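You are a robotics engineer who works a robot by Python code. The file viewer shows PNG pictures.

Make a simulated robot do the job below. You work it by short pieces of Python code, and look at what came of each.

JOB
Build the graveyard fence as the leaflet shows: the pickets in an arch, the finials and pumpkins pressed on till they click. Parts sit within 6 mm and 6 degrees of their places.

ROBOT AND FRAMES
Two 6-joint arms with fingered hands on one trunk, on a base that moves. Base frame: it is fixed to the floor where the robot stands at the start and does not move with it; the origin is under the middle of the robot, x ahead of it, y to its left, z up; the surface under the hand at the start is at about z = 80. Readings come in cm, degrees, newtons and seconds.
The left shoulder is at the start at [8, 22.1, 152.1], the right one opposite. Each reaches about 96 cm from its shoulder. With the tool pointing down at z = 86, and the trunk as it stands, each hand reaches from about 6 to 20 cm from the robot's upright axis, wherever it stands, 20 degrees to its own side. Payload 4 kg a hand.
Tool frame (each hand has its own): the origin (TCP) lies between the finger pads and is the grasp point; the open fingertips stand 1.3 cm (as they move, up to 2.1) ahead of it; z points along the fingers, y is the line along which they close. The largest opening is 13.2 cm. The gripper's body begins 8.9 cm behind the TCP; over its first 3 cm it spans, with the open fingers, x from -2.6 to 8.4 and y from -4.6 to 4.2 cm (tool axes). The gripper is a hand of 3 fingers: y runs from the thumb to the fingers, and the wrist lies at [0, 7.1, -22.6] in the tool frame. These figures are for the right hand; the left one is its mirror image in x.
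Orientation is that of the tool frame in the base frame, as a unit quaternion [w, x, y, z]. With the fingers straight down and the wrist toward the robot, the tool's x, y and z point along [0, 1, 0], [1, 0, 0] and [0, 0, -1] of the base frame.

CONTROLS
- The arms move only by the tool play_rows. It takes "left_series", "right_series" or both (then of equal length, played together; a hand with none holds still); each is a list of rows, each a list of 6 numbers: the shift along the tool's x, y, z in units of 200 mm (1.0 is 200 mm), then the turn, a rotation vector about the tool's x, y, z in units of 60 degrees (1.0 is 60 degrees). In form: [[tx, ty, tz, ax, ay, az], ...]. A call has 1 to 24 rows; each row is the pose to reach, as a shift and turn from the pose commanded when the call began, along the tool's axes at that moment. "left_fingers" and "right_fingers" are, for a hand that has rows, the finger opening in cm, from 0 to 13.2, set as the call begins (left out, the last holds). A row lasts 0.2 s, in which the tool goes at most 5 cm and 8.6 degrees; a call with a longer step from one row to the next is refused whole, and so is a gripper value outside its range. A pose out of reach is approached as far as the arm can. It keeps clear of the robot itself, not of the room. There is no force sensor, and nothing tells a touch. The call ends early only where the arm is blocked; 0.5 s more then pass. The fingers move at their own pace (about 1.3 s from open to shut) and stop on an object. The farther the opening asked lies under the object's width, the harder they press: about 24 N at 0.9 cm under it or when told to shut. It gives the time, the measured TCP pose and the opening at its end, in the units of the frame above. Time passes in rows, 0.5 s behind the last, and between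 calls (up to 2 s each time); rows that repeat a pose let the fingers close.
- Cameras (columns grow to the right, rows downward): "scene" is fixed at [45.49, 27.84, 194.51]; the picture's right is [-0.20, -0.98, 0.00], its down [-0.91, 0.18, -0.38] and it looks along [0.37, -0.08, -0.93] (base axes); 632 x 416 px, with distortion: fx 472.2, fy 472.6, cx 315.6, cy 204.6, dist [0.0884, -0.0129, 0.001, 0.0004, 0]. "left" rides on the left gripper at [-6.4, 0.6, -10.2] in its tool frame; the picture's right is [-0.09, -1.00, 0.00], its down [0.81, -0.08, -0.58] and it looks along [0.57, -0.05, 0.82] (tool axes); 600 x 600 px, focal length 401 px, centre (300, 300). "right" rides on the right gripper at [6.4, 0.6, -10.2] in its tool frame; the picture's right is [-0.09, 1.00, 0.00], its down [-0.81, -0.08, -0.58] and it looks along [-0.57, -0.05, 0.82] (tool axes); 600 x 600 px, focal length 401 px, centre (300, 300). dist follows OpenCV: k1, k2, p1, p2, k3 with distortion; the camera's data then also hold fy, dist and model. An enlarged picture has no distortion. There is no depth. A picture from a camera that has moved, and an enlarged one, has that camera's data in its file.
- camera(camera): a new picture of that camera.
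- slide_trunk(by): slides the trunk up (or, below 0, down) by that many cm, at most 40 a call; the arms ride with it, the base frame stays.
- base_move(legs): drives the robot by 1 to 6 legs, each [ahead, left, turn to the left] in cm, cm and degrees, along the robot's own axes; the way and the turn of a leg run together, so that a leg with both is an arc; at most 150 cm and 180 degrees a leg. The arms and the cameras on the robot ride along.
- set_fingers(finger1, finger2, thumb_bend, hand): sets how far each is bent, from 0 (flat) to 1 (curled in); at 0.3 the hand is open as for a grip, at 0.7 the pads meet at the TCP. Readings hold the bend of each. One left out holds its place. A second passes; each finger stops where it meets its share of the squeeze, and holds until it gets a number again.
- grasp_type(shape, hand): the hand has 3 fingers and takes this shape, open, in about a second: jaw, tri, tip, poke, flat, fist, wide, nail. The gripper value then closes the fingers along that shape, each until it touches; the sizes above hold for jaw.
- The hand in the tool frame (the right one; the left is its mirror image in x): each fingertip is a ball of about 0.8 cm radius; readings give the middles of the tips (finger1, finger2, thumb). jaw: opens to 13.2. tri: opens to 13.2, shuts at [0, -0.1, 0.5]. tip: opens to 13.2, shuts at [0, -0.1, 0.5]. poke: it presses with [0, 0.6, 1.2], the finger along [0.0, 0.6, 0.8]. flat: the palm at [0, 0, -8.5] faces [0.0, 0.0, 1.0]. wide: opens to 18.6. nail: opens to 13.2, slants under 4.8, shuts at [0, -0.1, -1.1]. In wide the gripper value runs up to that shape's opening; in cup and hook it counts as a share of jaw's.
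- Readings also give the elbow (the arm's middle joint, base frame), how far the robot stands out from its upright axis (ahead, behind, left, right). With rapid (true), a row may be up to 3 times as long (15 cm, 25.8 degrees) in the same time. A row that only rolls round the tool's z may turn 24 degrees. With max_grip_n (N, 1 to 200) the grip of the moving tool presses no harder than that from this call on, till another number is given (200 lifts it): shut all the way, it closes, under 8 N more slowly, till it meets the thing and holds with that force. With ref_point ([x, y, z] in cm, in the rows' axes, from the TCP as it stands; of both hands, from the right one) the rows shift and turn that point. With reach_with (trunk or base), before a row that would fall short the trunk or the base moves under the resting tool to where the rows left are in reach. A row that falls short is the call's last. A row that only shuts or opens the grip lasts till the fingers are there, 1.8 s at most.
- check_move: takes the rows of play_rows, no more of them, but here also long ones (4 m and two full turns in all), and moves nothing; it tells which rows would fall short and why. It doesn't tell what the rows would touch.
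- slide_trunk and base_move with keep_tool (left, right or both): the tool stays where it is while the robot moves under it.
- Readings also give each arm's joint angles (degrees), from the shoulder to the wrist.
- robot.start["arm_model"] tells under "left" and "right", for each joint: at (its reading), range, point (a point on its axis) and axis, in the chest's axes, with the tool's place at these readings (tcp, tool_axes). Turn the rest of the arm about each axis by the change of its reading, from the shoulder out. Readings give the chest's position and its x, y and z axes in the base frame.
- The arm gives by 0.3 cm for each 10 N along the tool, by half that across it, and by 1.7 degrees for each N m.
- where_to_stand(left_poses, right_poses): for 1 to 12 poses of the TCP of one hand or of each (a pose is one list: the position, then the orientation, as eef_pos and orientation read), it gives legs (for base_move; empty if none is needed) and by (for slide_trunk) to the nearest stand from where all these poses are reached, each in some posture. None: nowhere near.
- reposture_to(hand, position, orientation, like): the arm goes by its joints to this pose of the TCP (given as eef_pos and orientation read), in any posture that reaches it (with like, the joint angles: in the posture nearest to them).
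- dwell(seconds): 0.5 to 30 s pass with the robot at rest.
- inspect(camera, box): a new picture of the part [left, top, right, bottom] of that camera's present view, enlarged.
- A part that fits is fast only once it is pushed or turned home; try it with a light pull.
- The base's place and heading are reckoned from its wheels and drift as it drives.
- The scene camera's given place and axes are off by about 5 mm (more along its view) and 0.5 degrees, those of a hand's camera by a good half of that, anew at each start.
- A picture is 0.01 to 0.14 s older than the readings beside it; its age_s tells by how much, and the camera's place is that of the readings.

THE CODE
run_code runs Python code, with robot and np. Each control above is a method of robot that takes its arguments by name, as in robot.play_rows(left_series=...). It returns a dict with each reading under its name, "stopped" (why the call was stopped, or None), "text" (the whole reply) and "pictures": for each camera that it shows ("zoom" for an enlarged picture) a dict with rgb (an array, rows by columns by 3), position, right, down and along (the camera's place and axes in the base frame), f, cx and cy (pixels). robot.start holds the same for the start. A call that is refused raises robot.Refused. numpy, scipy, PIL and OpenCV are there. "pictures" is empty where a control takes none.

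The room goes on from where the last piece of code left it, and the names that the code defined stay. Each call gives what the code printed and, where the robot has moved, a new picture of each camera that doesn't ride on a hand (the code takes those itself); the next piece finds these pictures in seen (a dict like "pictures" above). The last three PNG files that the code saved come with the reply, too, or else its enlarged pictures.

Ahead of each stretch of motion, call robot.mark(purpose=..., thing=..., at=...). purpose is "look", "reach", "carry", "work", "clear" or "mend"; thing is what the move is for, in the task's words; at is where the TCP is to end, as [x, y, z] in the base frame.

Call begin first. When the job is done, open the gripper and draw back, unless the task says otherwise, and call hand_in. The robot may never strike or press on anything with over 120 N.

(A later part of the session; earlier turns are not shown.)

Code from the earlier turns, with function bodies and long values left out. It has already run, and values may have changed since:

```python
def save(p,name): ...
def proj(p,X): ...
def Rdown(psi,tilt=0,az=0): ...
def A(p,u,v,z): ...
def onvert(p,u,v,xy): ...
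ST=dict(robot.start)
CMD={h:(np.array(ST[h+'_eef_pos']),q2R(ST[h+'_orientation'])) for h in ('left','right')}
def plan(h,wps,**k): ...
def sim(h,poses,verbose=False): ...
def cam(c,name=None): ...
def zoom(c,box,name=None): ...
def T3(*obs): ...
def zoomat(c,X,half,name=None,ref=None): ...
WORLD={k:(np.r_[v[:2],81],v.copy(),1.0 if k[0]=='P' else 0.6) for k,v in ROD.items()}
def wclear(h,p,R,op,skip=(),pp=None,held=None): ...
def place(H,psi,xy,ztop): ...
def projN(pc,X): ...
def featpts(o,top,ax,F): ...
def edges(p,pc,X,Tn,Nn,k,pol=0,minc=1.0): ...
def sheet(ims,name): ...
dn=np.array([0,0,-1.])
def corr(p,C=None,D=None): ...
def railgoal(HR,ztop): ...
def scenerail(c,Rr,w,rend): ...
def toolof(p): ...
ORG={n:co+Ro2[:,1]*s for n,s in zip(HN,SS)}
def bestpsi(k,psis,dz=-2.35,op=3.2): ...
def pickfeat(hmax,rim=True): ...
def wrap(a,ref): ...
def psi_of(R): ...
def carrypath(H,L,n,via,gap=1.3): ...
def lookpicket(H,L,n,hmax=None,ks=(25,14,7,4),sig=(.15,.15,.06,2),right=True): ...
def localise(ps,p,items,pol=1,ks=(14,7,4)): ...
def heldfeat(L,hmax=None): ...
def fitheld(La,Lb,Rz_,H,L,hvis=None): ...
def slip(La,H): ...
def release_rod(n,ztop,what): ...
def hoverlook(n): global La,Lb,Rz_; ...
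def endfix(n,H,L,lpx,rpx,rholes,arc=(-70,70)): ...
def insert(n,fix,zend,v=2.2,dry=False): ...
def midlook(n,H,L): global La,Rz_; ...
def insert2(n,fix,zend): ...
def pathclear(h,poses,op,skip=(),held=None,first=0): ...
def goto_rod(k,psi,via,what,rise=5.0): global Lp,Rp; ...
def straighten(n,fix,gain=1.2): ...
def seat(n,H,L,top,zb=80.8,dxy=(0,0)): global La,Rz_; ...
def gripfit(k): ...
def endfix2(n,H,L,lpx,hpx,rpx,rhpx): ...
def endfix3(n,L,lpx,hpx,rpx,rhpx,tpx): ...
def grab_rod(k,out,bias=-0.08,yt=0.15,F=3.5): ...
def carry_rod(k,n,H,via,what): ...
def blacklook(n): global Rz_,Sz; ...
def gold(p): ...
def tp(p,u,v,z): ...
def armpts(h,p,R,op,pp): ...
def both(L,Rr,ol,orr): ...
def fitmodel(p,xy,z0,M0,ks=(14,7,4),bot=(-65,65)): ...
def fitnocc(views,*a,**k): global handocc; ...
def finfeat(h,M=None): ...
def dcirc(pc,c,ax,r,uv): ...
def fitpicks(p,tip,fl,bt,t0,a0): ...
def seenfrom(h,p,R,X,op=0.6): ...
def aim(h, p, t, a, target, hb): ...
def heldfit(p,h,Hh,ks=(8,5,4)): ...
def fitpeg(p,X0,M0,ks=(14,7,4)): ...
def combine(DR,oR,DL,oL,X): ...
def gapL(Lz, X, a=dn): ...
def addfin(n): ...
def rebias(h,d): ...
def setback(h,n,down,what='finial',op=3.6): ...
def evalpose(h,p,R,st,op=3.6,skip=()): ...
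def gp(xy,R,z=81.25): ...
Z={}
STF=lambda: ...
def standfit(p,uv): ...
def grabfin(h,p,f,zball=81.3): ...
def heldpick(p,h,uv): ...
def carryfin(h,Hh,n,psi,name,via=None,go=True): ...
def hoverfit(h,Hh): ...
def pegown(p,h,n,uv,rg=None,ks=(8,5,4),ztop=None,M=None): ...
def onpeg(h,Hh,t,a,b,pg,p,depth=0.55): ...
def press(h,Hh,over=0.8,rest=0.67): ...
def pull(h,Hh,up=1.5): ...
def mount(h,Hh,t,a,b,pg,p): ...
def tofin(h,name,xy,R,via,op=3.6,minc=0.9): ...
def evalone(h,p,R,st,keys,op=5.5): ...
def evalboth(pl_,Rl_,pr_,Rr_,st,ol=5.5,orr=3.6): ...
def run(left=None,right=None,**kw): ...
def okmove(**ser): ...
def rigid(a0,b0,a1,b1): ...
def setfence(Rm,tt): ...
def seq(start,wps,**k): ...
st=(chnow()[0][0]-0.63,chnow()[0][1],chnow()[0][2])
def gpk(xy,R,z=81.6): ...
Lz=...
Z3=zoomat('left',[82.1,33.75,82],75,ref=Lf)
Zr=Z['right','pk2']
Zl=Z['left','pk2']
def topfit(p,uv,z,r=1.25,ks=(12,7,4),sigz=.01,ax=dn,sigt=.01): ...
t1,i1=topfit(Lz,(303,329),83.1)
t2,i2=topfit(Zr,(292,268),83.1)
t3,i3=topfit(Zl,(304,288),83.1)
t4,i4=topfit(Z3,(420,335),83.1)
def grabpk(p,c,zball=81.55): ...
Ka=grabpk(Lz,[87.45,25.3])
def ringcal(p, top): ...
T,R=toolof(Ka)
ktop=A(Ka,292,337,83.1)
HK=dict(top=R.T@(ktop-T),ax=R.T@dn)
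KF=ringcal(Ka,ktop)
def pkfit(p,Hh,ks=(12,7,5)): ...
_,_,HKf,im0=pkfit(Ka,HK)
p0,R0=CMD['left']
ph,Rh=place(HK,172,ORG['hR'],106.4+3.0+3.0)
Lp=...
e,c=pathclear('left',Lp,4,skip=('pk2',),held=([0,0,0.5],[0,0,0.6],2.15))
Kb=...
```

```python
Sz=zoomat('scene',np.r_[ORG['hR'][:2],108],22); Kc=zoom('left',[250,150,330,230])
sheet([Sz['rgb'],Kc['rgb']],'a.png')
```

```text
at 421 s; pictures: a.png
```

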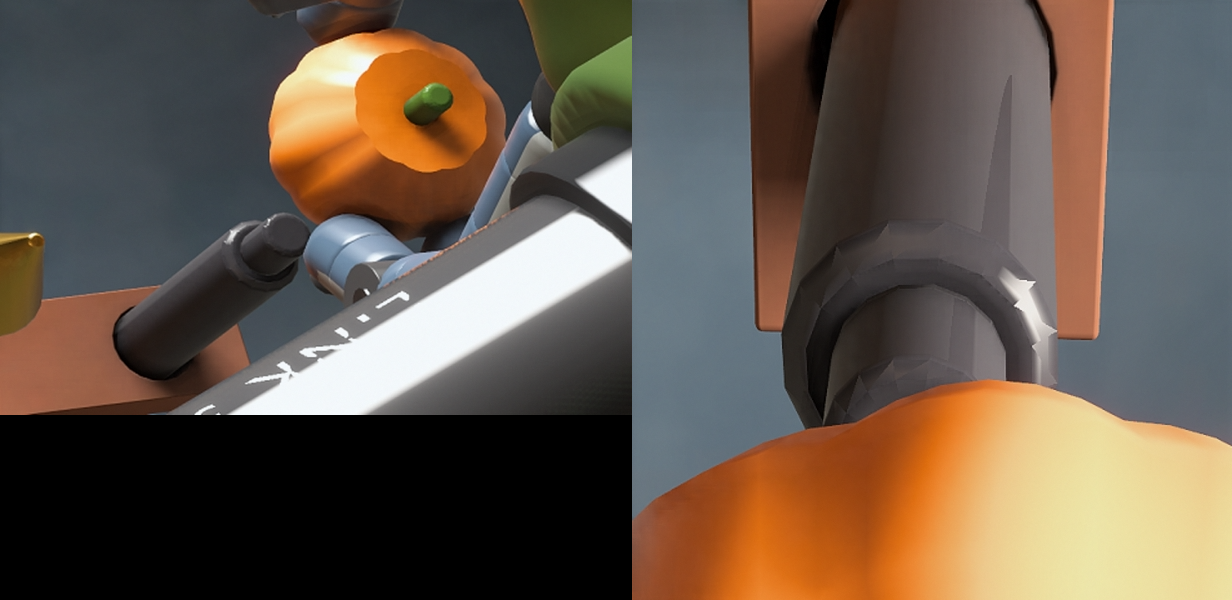

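```python
T,R=toolof(Kb); ktop=T+R@HK['top']; kb=ktop+R@HK['ax']*3; print('pumpkin top',ktop,'bottom',kb,'T-CMD',T-CMD['left'][0])
pegS=A(Sz,287,235,106.4); print('scene peg',pegS,'base',onvert(Sz,262,257,pegS))
for zt in (112.25,112.4): print('scene D',zt,(A(Sz,421,110,zt)-pegS).round(2))
q,_,im=fitnocc([(Kc,[('rim',.5,0,-85,85,24),('side',.8,0.3,1.8,10)])],A(Kc,286,370,105.2),dn,sig=(.3,.3,.01,.3),ks=(12,7,4)); print('left peg base',q,(kb-q).round(2))
q2,_,im2=fitnocc([(Kc,[('rim',.5,0,-85,85,24),('side',.8,0.3,1.8,10)])],q,dn,sig=(.3,.3,1,.3),ks=(7,4)); print('free z',q2)
tk=T3((Sz,421,110),(Kb,292,412)); tq=T3((Sz,262,257),(Kc,*proj(corr(Kc),q))); print(tk,tq,(tk[0]-tq[0]).round(2))
save({'rgb':im[0]},'a.png')
```

```text
pumpkin top [ 68.226 -21.762 112.41 ] bottom [ 68.219 -21.766 109.41 ] T-CMD [0.027 0.17  0.01 ]
scene peg [ 68.151 -22.    106.4  ] base [ 68.119 -22.015 105.136]
scene D 112.25 [ 0.42 -0.25  5.85]
scene D 112.4 [ 0.38 -0.15  6.  ]
fit [(44, 0.39)] shift [ 0.    0.01  0.   -0.01 -0.1 ]
left peg base [ 67.806 -21.755 105.202] [ 0.41 -0.01  4.21]
fit [(44, 0.23)] shift [ 0.    0.02  0.05 -0.01 -0.01]
free z [ 67.808 -21.737 105.256]
(array([ 68.29 , -21.578, 112.995]), [0.19, 0.19]) (array([ 67.847, -21.374, 106.239]), [0.03, 0.03]) [ 0.44 -0.2   6.76]
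at 421 s; pictures: a.png
```

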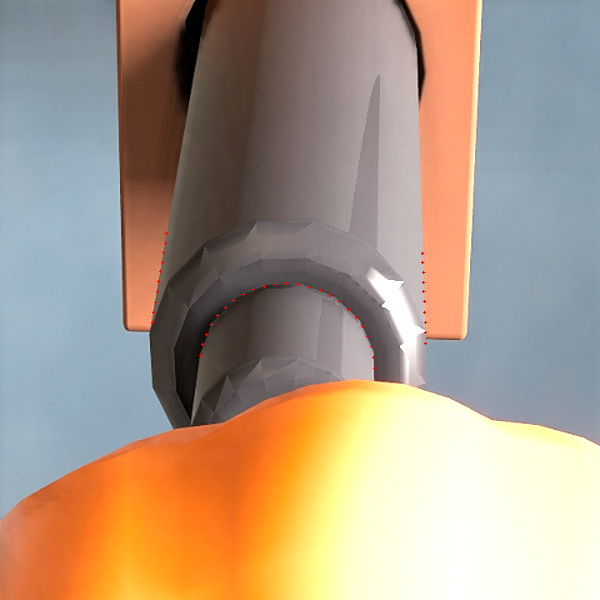

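```python
p0,R0=CMD['left']; D=np.array([0.40,-0.06,3.0])
run(left=plan('left',[(p0+[-D[0],-D[1],-1.5],R0,0.8),(p0-D-[0,0,0.55],R0)],v=1.0,v1=(0.55,1.2)))
Kd=zoom('left',[180,100,420,340]); Sd=zoomat('scene',np.r_[ORG['hR'][:2],103],26); print(ST['left_fingertips'])
Ke=zoom('left',[180,160,420,400]); _,_,Hn,im=pkfit(Ke,HKf,ks=(7,5))
sheet([Kd['rgb'],Ke['rgb'],Sd['rgb']],'a.png')
```

```text
left t 423.3 pos [ 67.971 -21.811 107.704] err [ 0.01  0.07 -0.07] [-0.    0.09 -0.25] open 3.68 q [ -74.   34.   67.  -36.  -84. -116.] chest z 156.07
[[-1.18, 2.38, 0.53], [1.2, 2.54, 0.5], [-0.04, -2.69, 0.36]]
fit [(86, 1.25)] shift [ 0.   -0.03 -0.03  0.18 -0.2 ]
held top [ 0.07  0.16 -1.14] ax [-0.048 -0.015  0.999] bottom [-0.07  0.11  1.86] world ax [ 0.019  0.038 -0.999]
at 423 s; pictures: scene, a.png
```

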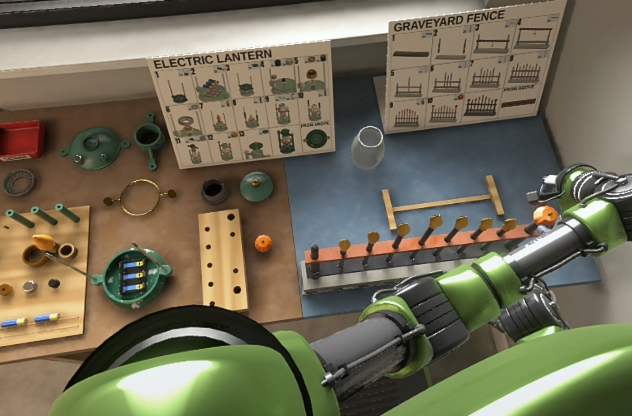

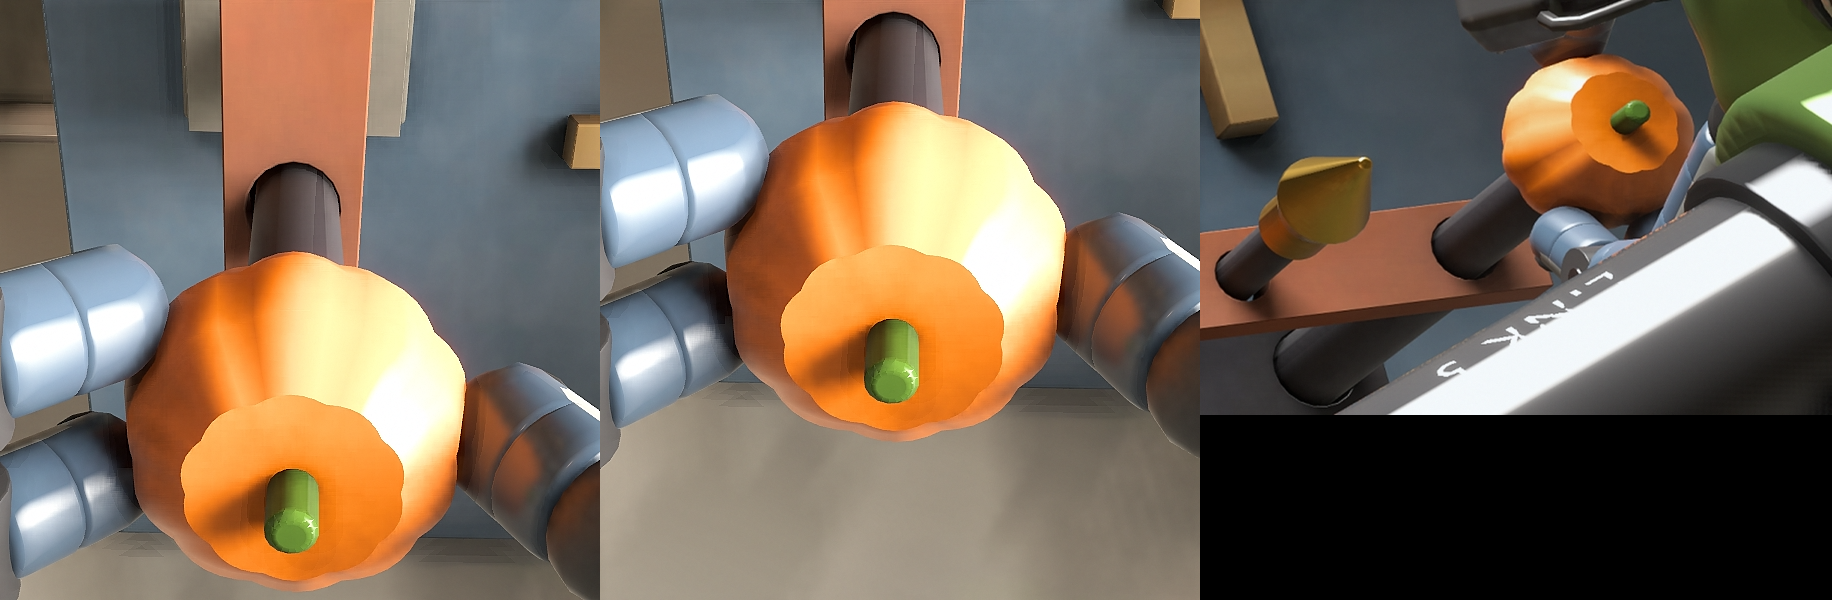

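```python
def pkpress(n):
    p0,R0=CMD['left']; robot.mark(purpose='work',thing='pumpkin',at=[float(v) for v in p0-[0,0,0.67]])
    run(left=plan('left',[(p0-[0,0,1.55],R0)],v=0.5),lf=0,max_grip_n=24); print(ST['left_fingertips'])
    return zoom('left',[180,100,420,340]),zoomat('scene',np.r_[ORG[n][:2],103],26)
def pkpull(n,up=1.45):
    p0,R0=CMD['left']; run(left=plan('left',[(p0+[0,0,up],R0)],v=0.5),max_grip_n=16); print(ST['left_fingertips'])
    return zoom('left',[180,100,420,340]),zoomat('scene',np.r_[ORG[n][:2],103],26)
K2,S2_=pkpress('hR')
K3,S3_=pkpull('hR')
sheet([Kd['rgb'],K2['rgb'],K3['rgb']],'a.png'); sheet([Sd['rgb'],S2_['rgb'],S3_['rgb']],'b.png')
```

```text
left t 424.6 pos [ 67.951 -21.941 107.204] err [-0.01 -0.06  0.98] [-0.66 -0.03 -0.01] open 3.62 q [ -74.   34.   66.  -36.  -82. -115.] chest z 155.97
[[-1.19, 2.38, 0.31], [1.19, 2.49, 0.55], [-0.04, -2.62, 0.3]]
left t 426.0 pos [ 68.061 -21.81  107.524] err [ 0.1   0.07 -0.15] [ 0.1   0.33 -0.17] open 3.59 q [ -74.   34.   67.  -36.  -83. -116.] chest z 155.94
[[-1.14, 2.36, 0.49], [1.19, 2.49, 0.55], [-0.04, -2.62, 0.3]]
at 426 s; pictures: scene, a.png, b.png
```

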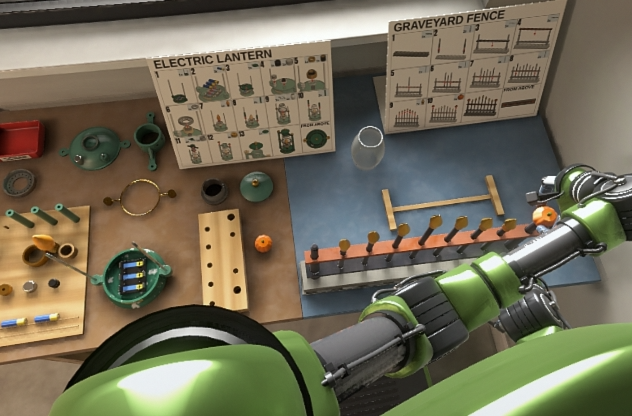

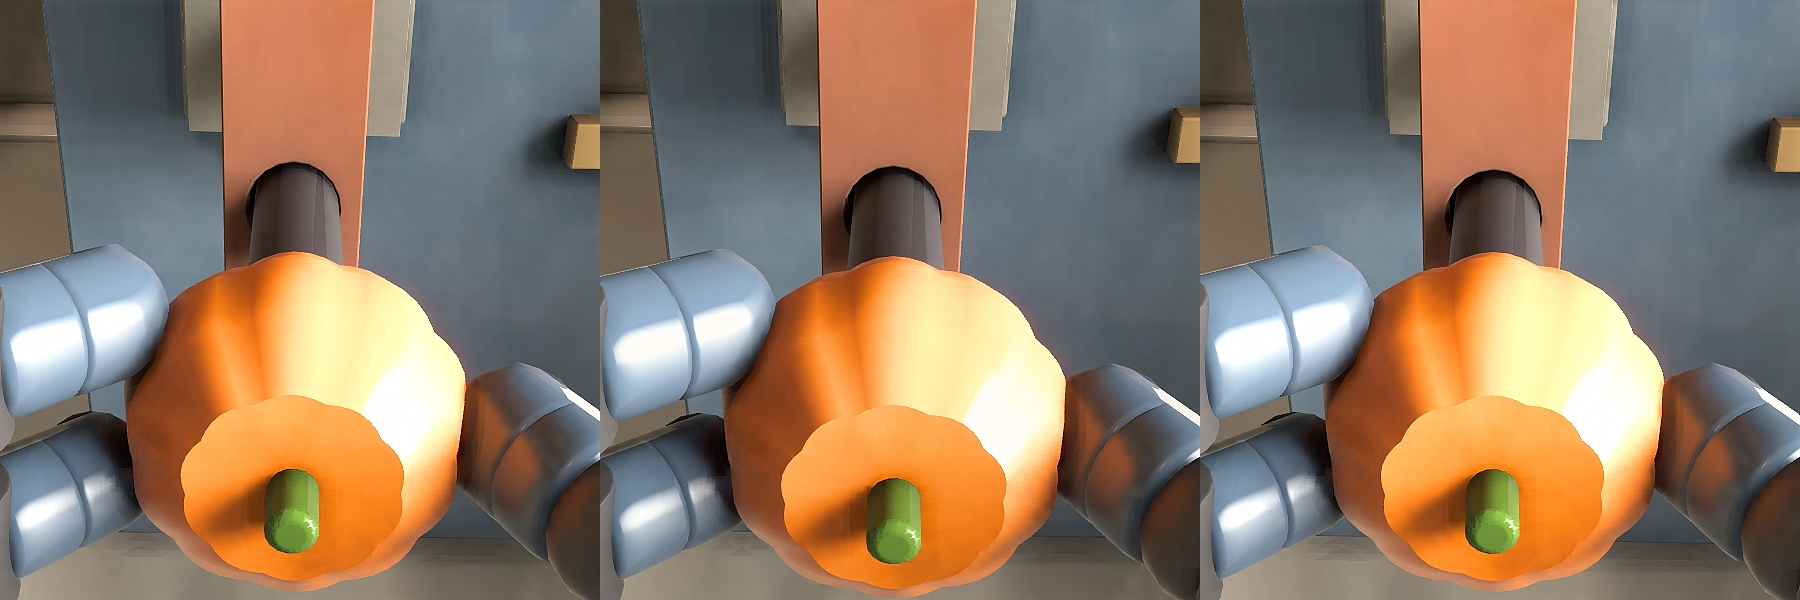

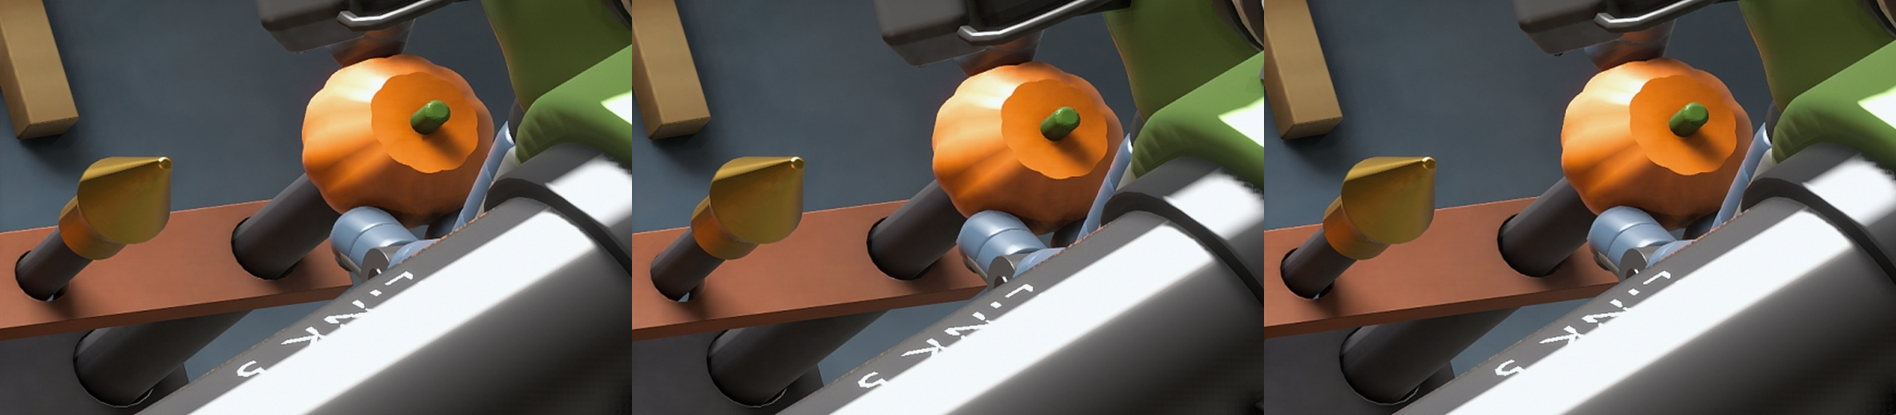

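```python
K4,S4_=pkpull('hR',0.5)
sheet([K3['rgb'],K4['rgb']],'a.png'); sheet([S2_['rgb'],S3_['rgb'],S4_['rgb']],'b.png')
```

```text
left t 426.9 pos [ 68.141 -21.88  108.134] err [ 0.18  0.   -0.04] [ 0.01  0.25 -0.17] open 3.6 q [ -74.   34.   68.  -36.  -84. -116.] chest z 155.95
[[-1.14, 2.36, 0.49], [1.19, 2.49, 0.55], [-0.04, -2.62, 0.3]]
at 427 s; pictures: scene, a.png, b.png
```

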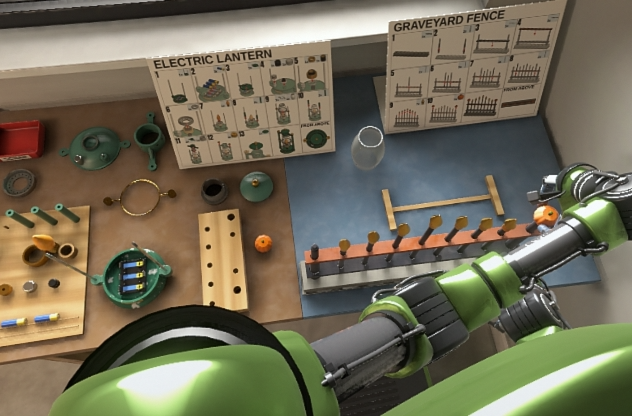

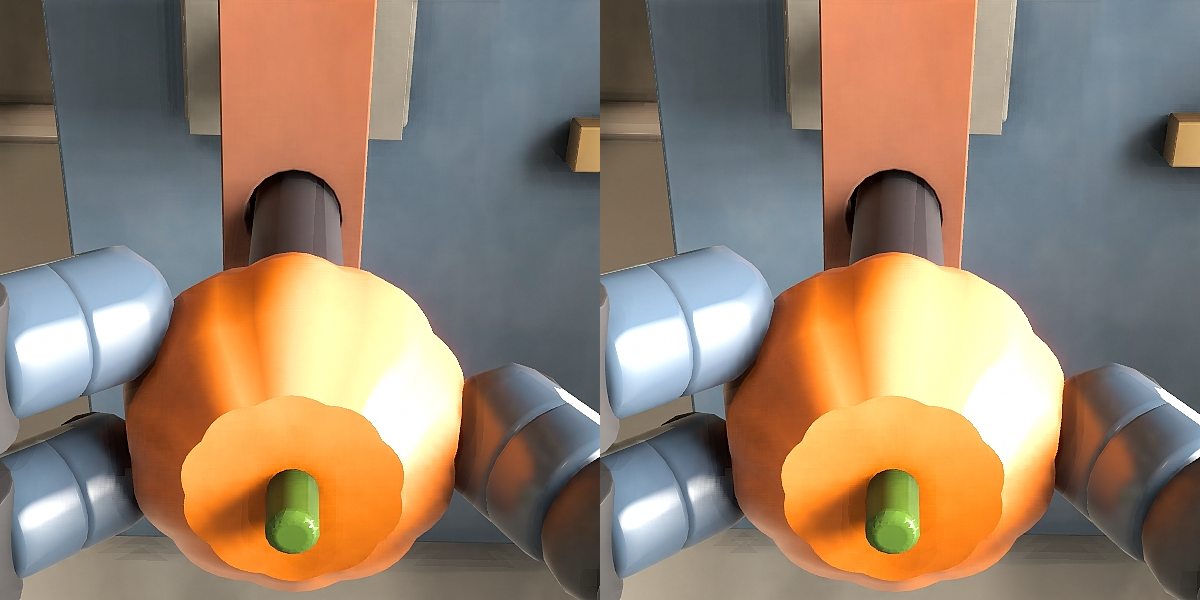

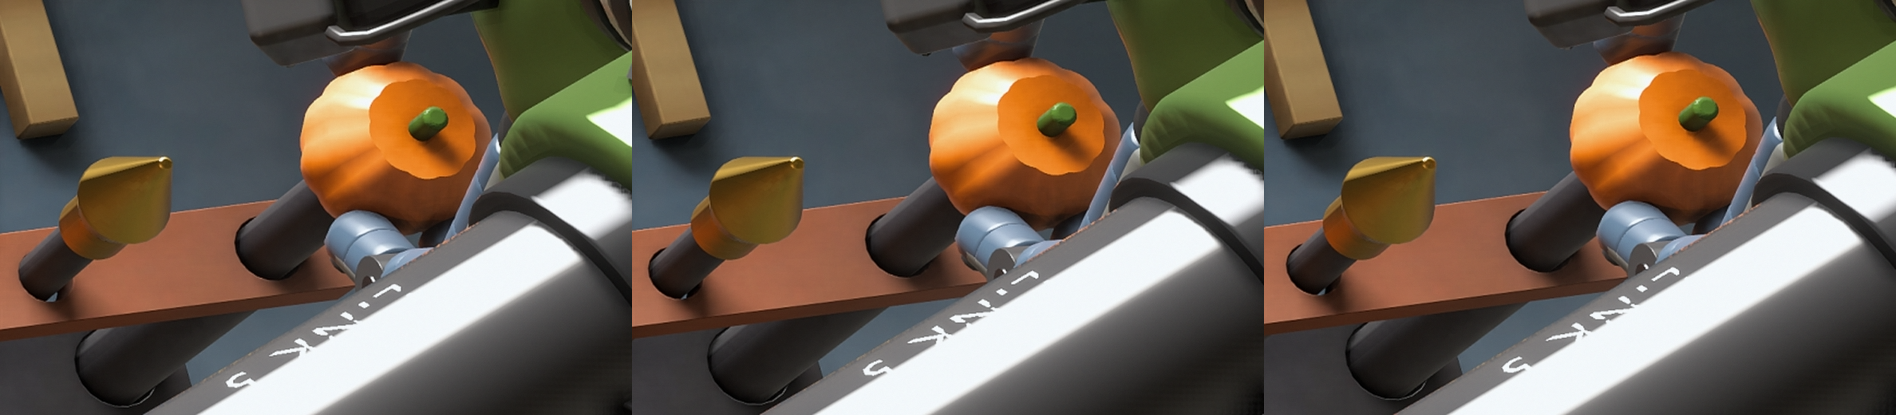

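```python
setback('left','hR',1.05,what='pumpkin',op=5.7)
S5_=zoomat('scene',np.r_[ORG['hR'][:2],103],26)
WORLD['pumR']=(np.r_[ORG['hR'][:2],106.7],np.r_[ORG['hR'][:2],106.9],2.15)
RK1=Rdown(-167); g=gpk([82.08,33.9],RK1); p0,R0=CMD['left']
Lp=plan('left',[(p0+[0,0,6],R0,2),(np.array([78,-15,114]),Rdown(176),5),(np.array([83,22,112]),Rdown(-168),10),(g+[0,0,18],RK1,6),(g+[0,0,6.0],RK1)],v=4.4,w=8,v0=(1.5,2.5),v1=(1.6,2))
e,PP=sim('left',Lp); cl=[(round(float(c_),1),k_) for c_,k_ in (wclear('left',p,R,5.7,('base',),pp) for (p,R),pp in zip(Lp,PP))]; print(cl)
print(evalone('left',g,RK1,st,('postL','finh7','rackE'),op=5.7)); both(Lp,[CMD['right']],5.7,3.7)
if e<0.03 and min(cl[3:])[0]>1.0 and okmove(left=Lp+[(g,RK1)]):
    robot.mark(purpose='reach',thing='pumpkin',at=[float(v) for v in g])
    run(left=Lp)
    Lf=cam('left'); Lz=zoomat('left',[82.08,33.9,82],80,ref=Lf); S6_=zoomat('scene',np.r_[ORG['hR'][:2],103],26); sheet([Lf['rgb'],Lz['rgb']],'a.png'); sheet([Sd['rgb'],S5_['rgb'],S6_['rgb']],'b.png')
```

```text
left t 429.2 pos [ 67.91  -21.751 107.134] err [-0.05  0.13  0.01] [-0.09  0.01 -0.17] open 5.66 q [ -74.   34.   66.  -36.  -83. -116.] chest z 155.95
left 24 rows; maxerr 0.0 min [ -73.  -10.   67.  -36.  -94. -158.] max [  -6.   36.  121.  -14.  -46. -116.] maxstep 7.0
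[(0.4, 'pumR'), (0.7, 'pumR'), (1.6, 'pumR'), (3.5, 'pumR'), (3.4, 'pumR'), (4.5, 'finh2'), (4.5, 'finh2'), (4.2, 'finh3'), (4.1, 'finh3'), (3.3, 'finh4'), (4.1, 'finh5'), (4.7, 'finh5'), (5.7, 'finh6'), (6.5, 'finh7'), (6.9, 'finh7'), (6.3, 'postL'), (5.8, 'postL'), (6.3, 'postL'), (7.5, 'postL'), (8.0, 'orange'), (7.6, 'pk1'), (5.7, 'pk1'), (4.6, 'pk1'), (4.0, 'pk1')]
(array([  -6.,   -6.,   79.,  -21.,  -36., -148.]), 0.0, {'postL': 4.3, 'finh7': 9.9, 'rackE': 2.6})
left 24 rows; maxerr 0.0 min [ -73.  -10.   67.  -36.  -94. -158.] max [  -6.   36.  121.  -14.  -46. -116.] maxstep 7.0
right 24 rows; maxerr 0.0 min [  -1.  -48.  120.  -39.  -52. -110.] max [  -1.  -48.  120.  -39.  -52. -110.] maxstep 0.0
arm-arm 6.6 at 0 of 24
left every row is in reach | left fingertips at the last pose, as now bent (base frame): [[78.7, 33.7, 81.6], [79.3, 31.4, 81.6], [86.1, 34.1, 81.7]]
left t 435.1 pos [82.351 34.087 87.954] err [ 0.14  0.16 -0.15] [-0.14 -0.18  0.09] open 5.64 q [  -6.  -10.   93.  -17.  -46. -153.] chest z 156.08
at 435 s; pictures: scene, a.png, b.png
```

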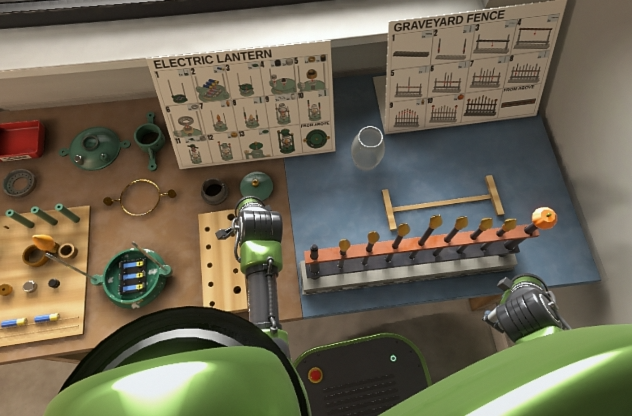

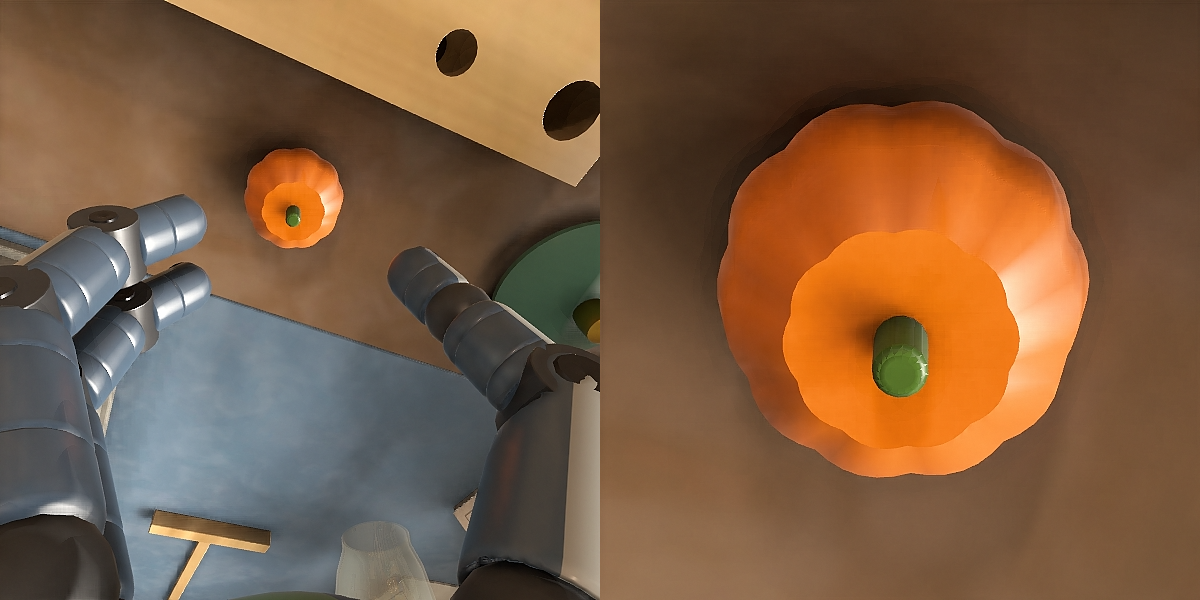

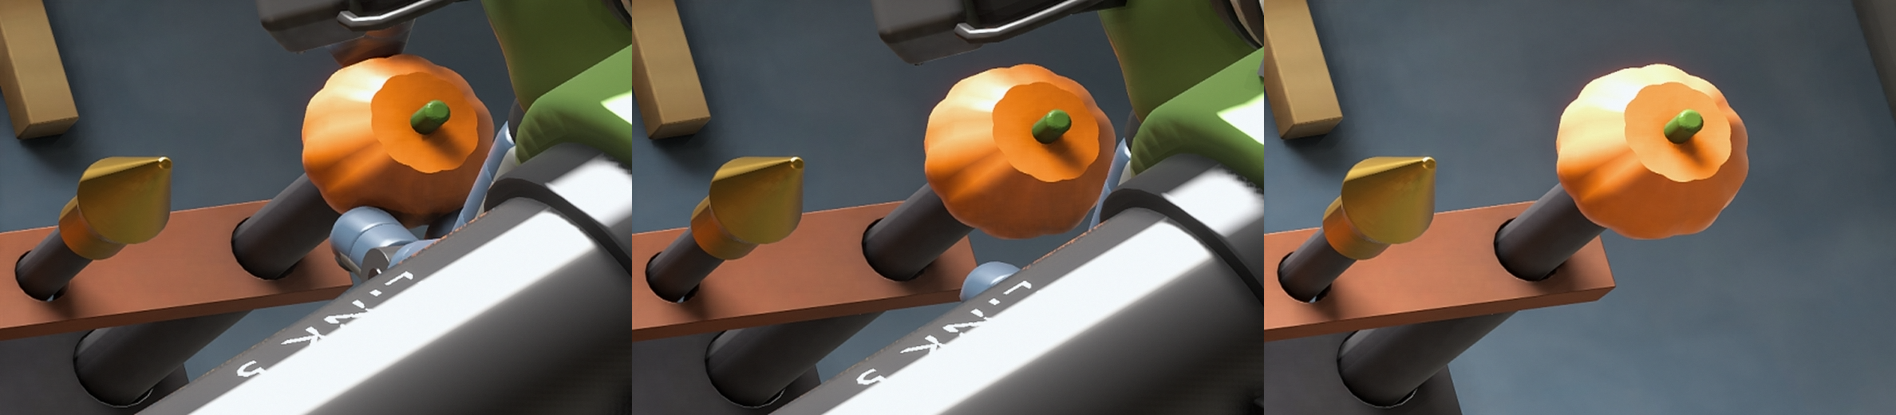

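```python
c_=A(Lz,301,339,83.05); print(c_, np.linalg.norm(A(Lz,183,345,83.05)-A(Lz,419,335,83.05))/2)
Ka=grabpk(Lz,c_,81.55); save(Ka,'a.png')
```

```text
[82.121 33.9   83.05 ] 1.2899707274772974
move [-0.16 -0.16 -6.09]
left t 436.6 pos [82.082 33.955 81.904] err [ 0.03  0.18 -0.1 ] [-0.23 -0.11  0.09] open 5.64 q [  -6.   -7.   80.  -21.  -36. -148.] chest z 156.08
left t 437.9 pos [82.072 33.945 81.904] err [ 0.02  0.17 -0.1 ] [-0.14 -0.18  0.09] open 3.61 q [  -6.   -7.   80.  -21.  -36. -148.] chest z 156.08
[[-1.22, 2.69, 0.47], [1.21, 2.75, 0.52], [-0.02, -2.62, 0.4]]
at 438 s; pictures: scene, a.png
```

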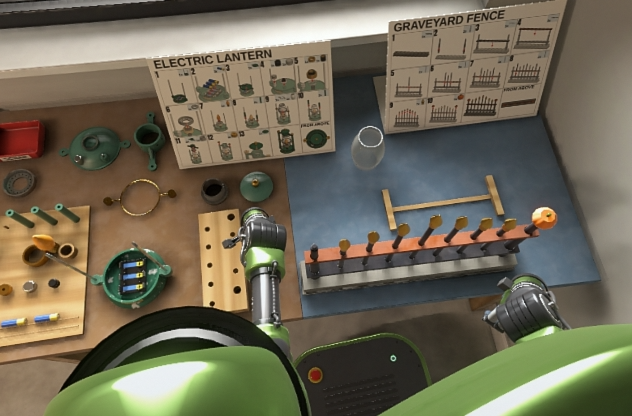

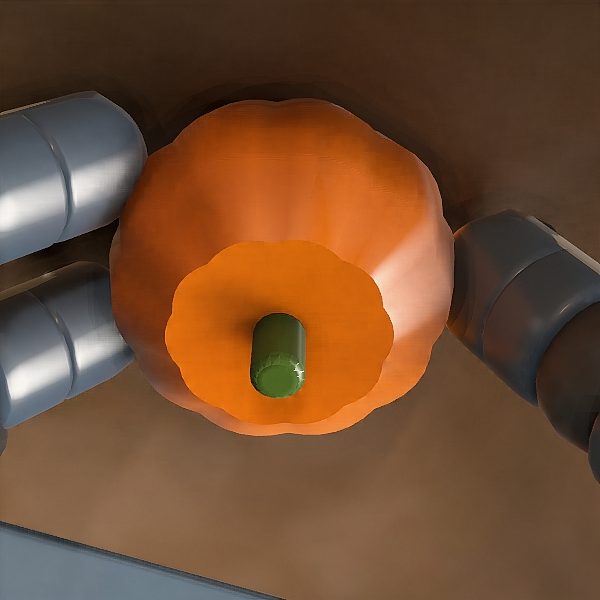

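```python
T,R=toolof(Ka); tp_=tp(Ka,280,332,-1.1); HK=dict(top=tp_,ax=R.T@dn); print(HK,T-CMD['left'][0])
p0,R0=CMD['left']; ph,Rh=place(HK,-178,ORG['hL']+[-0.1,0,0],106.4+3.0+3.0)
Lp=plan('left',[(p0+[0,0,7],R0,3),(np.array([79,30,109]),Rdown(-172),7),(ph+[1.5,1.5,1.3],Rh,1.5),(ph,Rh)],v=4.2,w=8,v0=(1.3,1.5),v1=(1.2,1.5))
e,c=pathclear('left',Lp,4,skip=('pk1',),held=([0,0,0.5],[0,0,0.6],2.15))
if e<0.03 and c>1.2 and okmove(left=Lp):
    WORLD.pop('pk1'); robot.mark(purpose='carry',thing='pumpkin',at=[float(v) for v in ph-[0,0,4.2]])
    run(left=Lp); print(ST['left_fingertips'])
    Kb=zoom('left',[180,160,420,400]); Kc=zoom('left',[250,150,330,230]); Sz=zoomat('scene',np.r_[ORG['hL'][:2],106],26); sheet([Kb['rgb'],Kc['rgb'],Sz['rgb']],'a.png')
```

```text
{'top': array([-0.051,  0.305, -1.1  ]), 'ax': array([-0.004,  0.   ,  1.   ])} [ 0.069  0.185 -0.008]
left 14 rows; maxerr 0.0 min [ -32.  -16.   80.  -21.  -88. -160.] max [  -6.   -7.  138.  -14.  -37. -148.] maxstep 8.0
  clearance 1.96 ('postL', 13) start 
left every row is in reach | left fingertips at the last pose, as now bent (base frame): [[69.3, 23.4, 110.7], [69.3, 21.0, 110.7], [74.6, 22.4, 110.9]]
left t 441.1 pos [ 71.792  23.017 111.334] err [0.02 0.13 0.03] [ 0.05 -0.32 -0.11] open 3.57 q [ -33.  -17.  139.  -21.  -87. -151.] chest z 156.11
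[[-1.22, 2.69, 0.47], [1.21, 2.75, 0.52], [-0.02, -2.62, 0.4]]
at 441 s; pictures: scene, a.png
```

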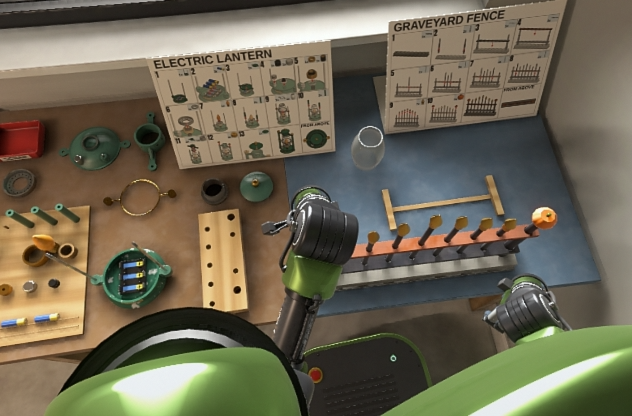

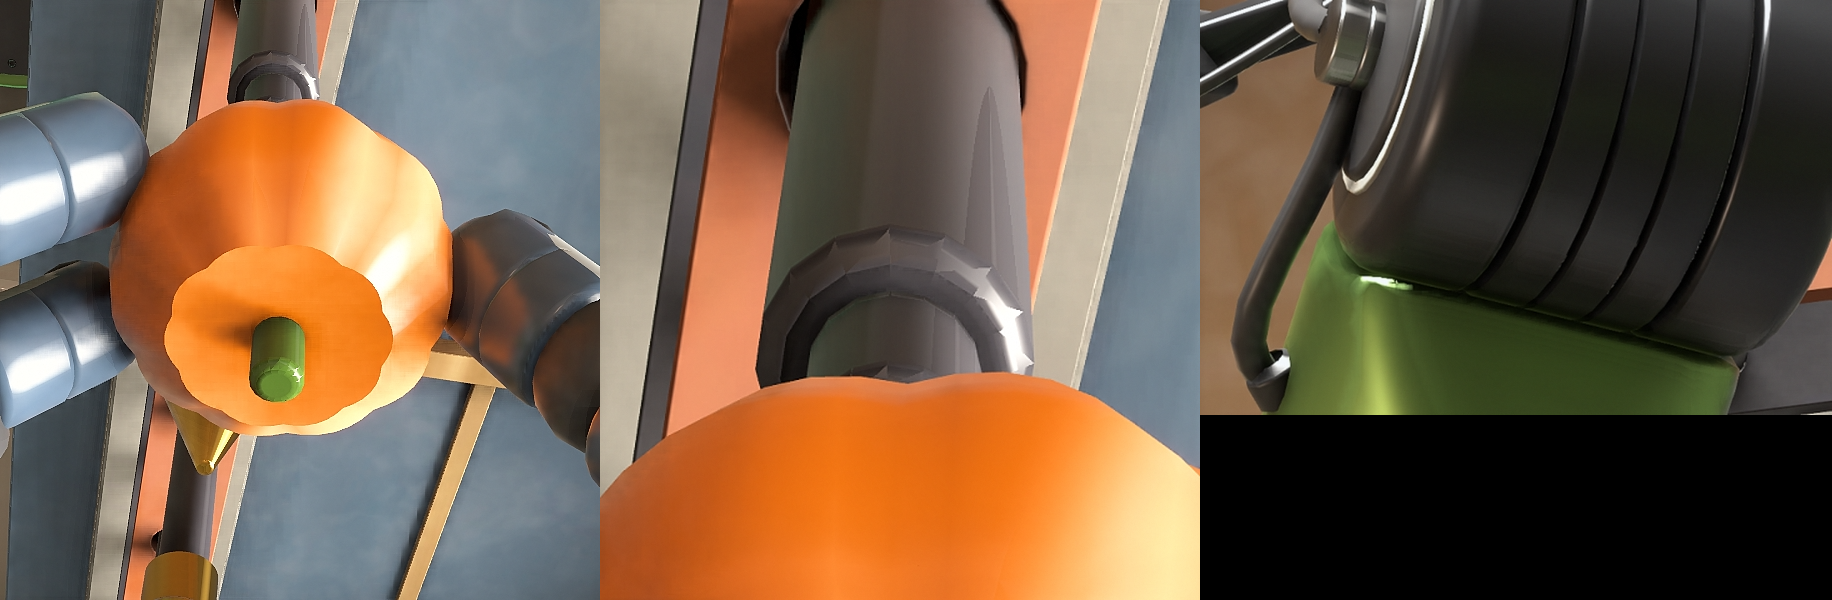

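```python
cen=HK['top']+HK['ax']*1.5; top2=tp(Kb,278.5,335.5,-1.1); ax2=(cen-top2)/np.linalg.norm(cen-top2); print(top2,ax2)
T,R=toolof(Kb); t=T+R@top2; a=R@ax2; kb=t+a*3
q,_,im=fitnocc([(Kc,[('rim',.5,0,-80,80,24),('side',.8,0.3,1.8,10)])],A(Kc,293,380,105.23),dn,sig=(.3,.3,.04,.3),ks=(12,7,4)); print('peg base',q,'D',(kb-q).round(2),'T-CMD',T-CMD['left'][0])
save({'rgb':im[0]},'a.png')
```

```text
[-0.002  0.318 -1.1  ] [-0.036 -0.009  0.999]
fit [(44, 0.45)] shift [ 0.01  0.02  0.02  0.21 -0.08]
peg base [ 71.44   22.882 105.25 ] D [0.2  0.21 4.23] T-CMD [0.159 0.118 0.084]
at 441 s; pictures: a.png
```

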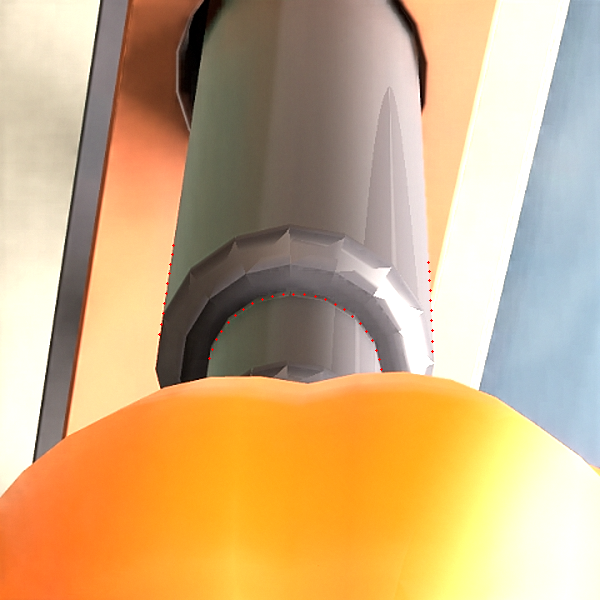

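```python
a=R@((ax2+HK['ax'])/2); a/=np.linalg.norm(a); t=T+R@((top2+HK['top'])/2)
pgt=np.r_[q[:2],106.4]
p1,R1=aim('left',Kb,t,a,pgt+[0,0,1.5],3.0)
run(left=plan('left',[(p1,R1,0.8),(p1-[0,0,1.5+0.5],R1)],v=1.0,w=1.5,v1=(0.55,1.2)))
Kd=zoom('left',[180,100,420,340]); Ke=zoom('left',[180,160,420,400]); print(ST['left_fingertips'])
sheet([Kb['rgb'],Ke['rgb'],Kd['rgb']],'a.png')
```

```text
left t 442.8 pos [ 71.574  22.736 107.824] err [-0.02  0.01  0.11] [ 0.21  0.02 -0.11] open 3.5 q [ -32.  -19.  134.  -21.  -81. -148.] chest z 156.11
[[-1.16, 2.49, 0.55], [1.21, 2.75, 0.52], [-0.07, -2.44, 0.39]]
at 443 s; pictures: scene, a.png
```

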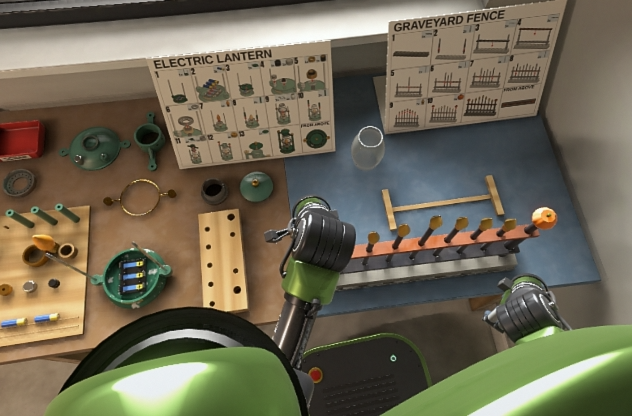

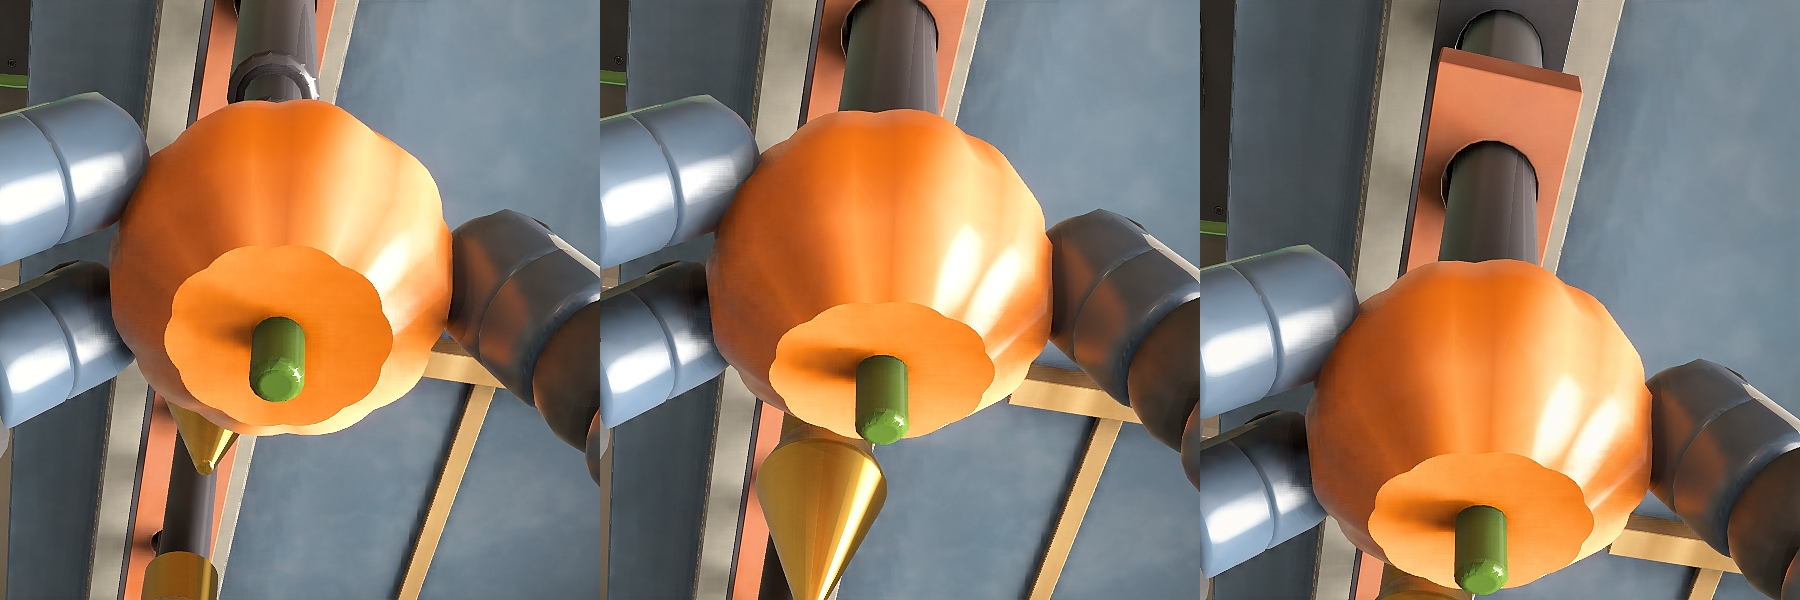

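```python
KF2=[('rim',1.28,0,0,354,50),('rim',.3,-0.68,100,260,12),('side',.3,-0.6,-0.1,5),('rim',1.88,2.3,-40,40,16)]
def pkfit2(p,Hh,ks=(12,7,5),F=None):
    T,R=toolof(p); t,a,ims=fitnocc([(p,F or KF2)],T+R@Hh['top'],R@Hh['ax'],sig=(.3,.3,.2,6),ks=ks,gain=1.0)
    Hn=dict(top=R.T@(t-T),ax=R.T@a); print('held top',Hn['top'].round(2),'ax',Hn['ax'].round(3),'centre',(Hn['top']+1.5*Hn['ax']).round(2),'bottom',(Hn['top']+Hn['ax']*3).round(2),'world ax',a.round(3)); return t,a,Hn,ims[0]
_,_,Ha,i0=pkfit2(Ka,HK); _,_,Hb,i1=pkfit2(Kb,dict(top=top2,ax=ax2))
t,a,He,i2=pkfit2(Ke,dict(top=tp(Ke,281,370,-1.15),ax=np.array([-0.27,0,0.96])))
Kp=zoom('left',[240,140,360,260]); print('bottom world',t+3*a,'peg before',pgt)
q3,qa,im=fitnocc([(Kp,[('side',.8,3.2,6,12),('rim',.9,6.62,-90,90,16)])],pgt,dn,sig=(.3,.3,.02,.3),ks=(14,7,4)); print('post now',q3,qa)
sheet([i0,i1,i2],'a.png'); save({'rgb':im[0]},'b.png')
```

```text
fit [(87, 0.81)] shift [-0.01 -0.02  0.1  -0.44 -1.7 ]
held top [-0.03  0.32 -1.2 ] ax [-0.034  0.001  0.999] centre [-0.09  0.32  0.3 ] bottom [-0.14  0.32  1.8 ] world ax [-0.008  0.03  -1.   ]
fit [(88, 0.83)] shift [-0.01 -0.01  0.1  -0.51 -0.86]
held top [ 0.01  0.32 -1.2 ] ax [-0.052 -0.     0.999] centre [-0.07  0.32  0.3 ] bottom [-0.14  0.32  1.8 ] world ax [ 0.002  0.047 -0.999]
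fit [(80, 1.08)] shift [ 0.    0.07  0.21 -1.7  -0.41]
held top [ 0.38  0.25 -1.36] ax [-0.278  0.029  0.96 ] centre [-0.04  0.29  0.08] bottom [-0.46  0.34  1.52] world ax [-0.046  0.26  -0.965]
bottom world [ 71.171  23.23  106.351] peg before [ 71.44   22.882 106.4  ]
fit [(10, 1.25)] shift [ 0.07  0.15  0.   -0.12  0.02]
post now [ 71.508  23.029 106.4  ] [-0.002 -0.    -1.   ]
at 443 s; pictures: a.png, b.png
```

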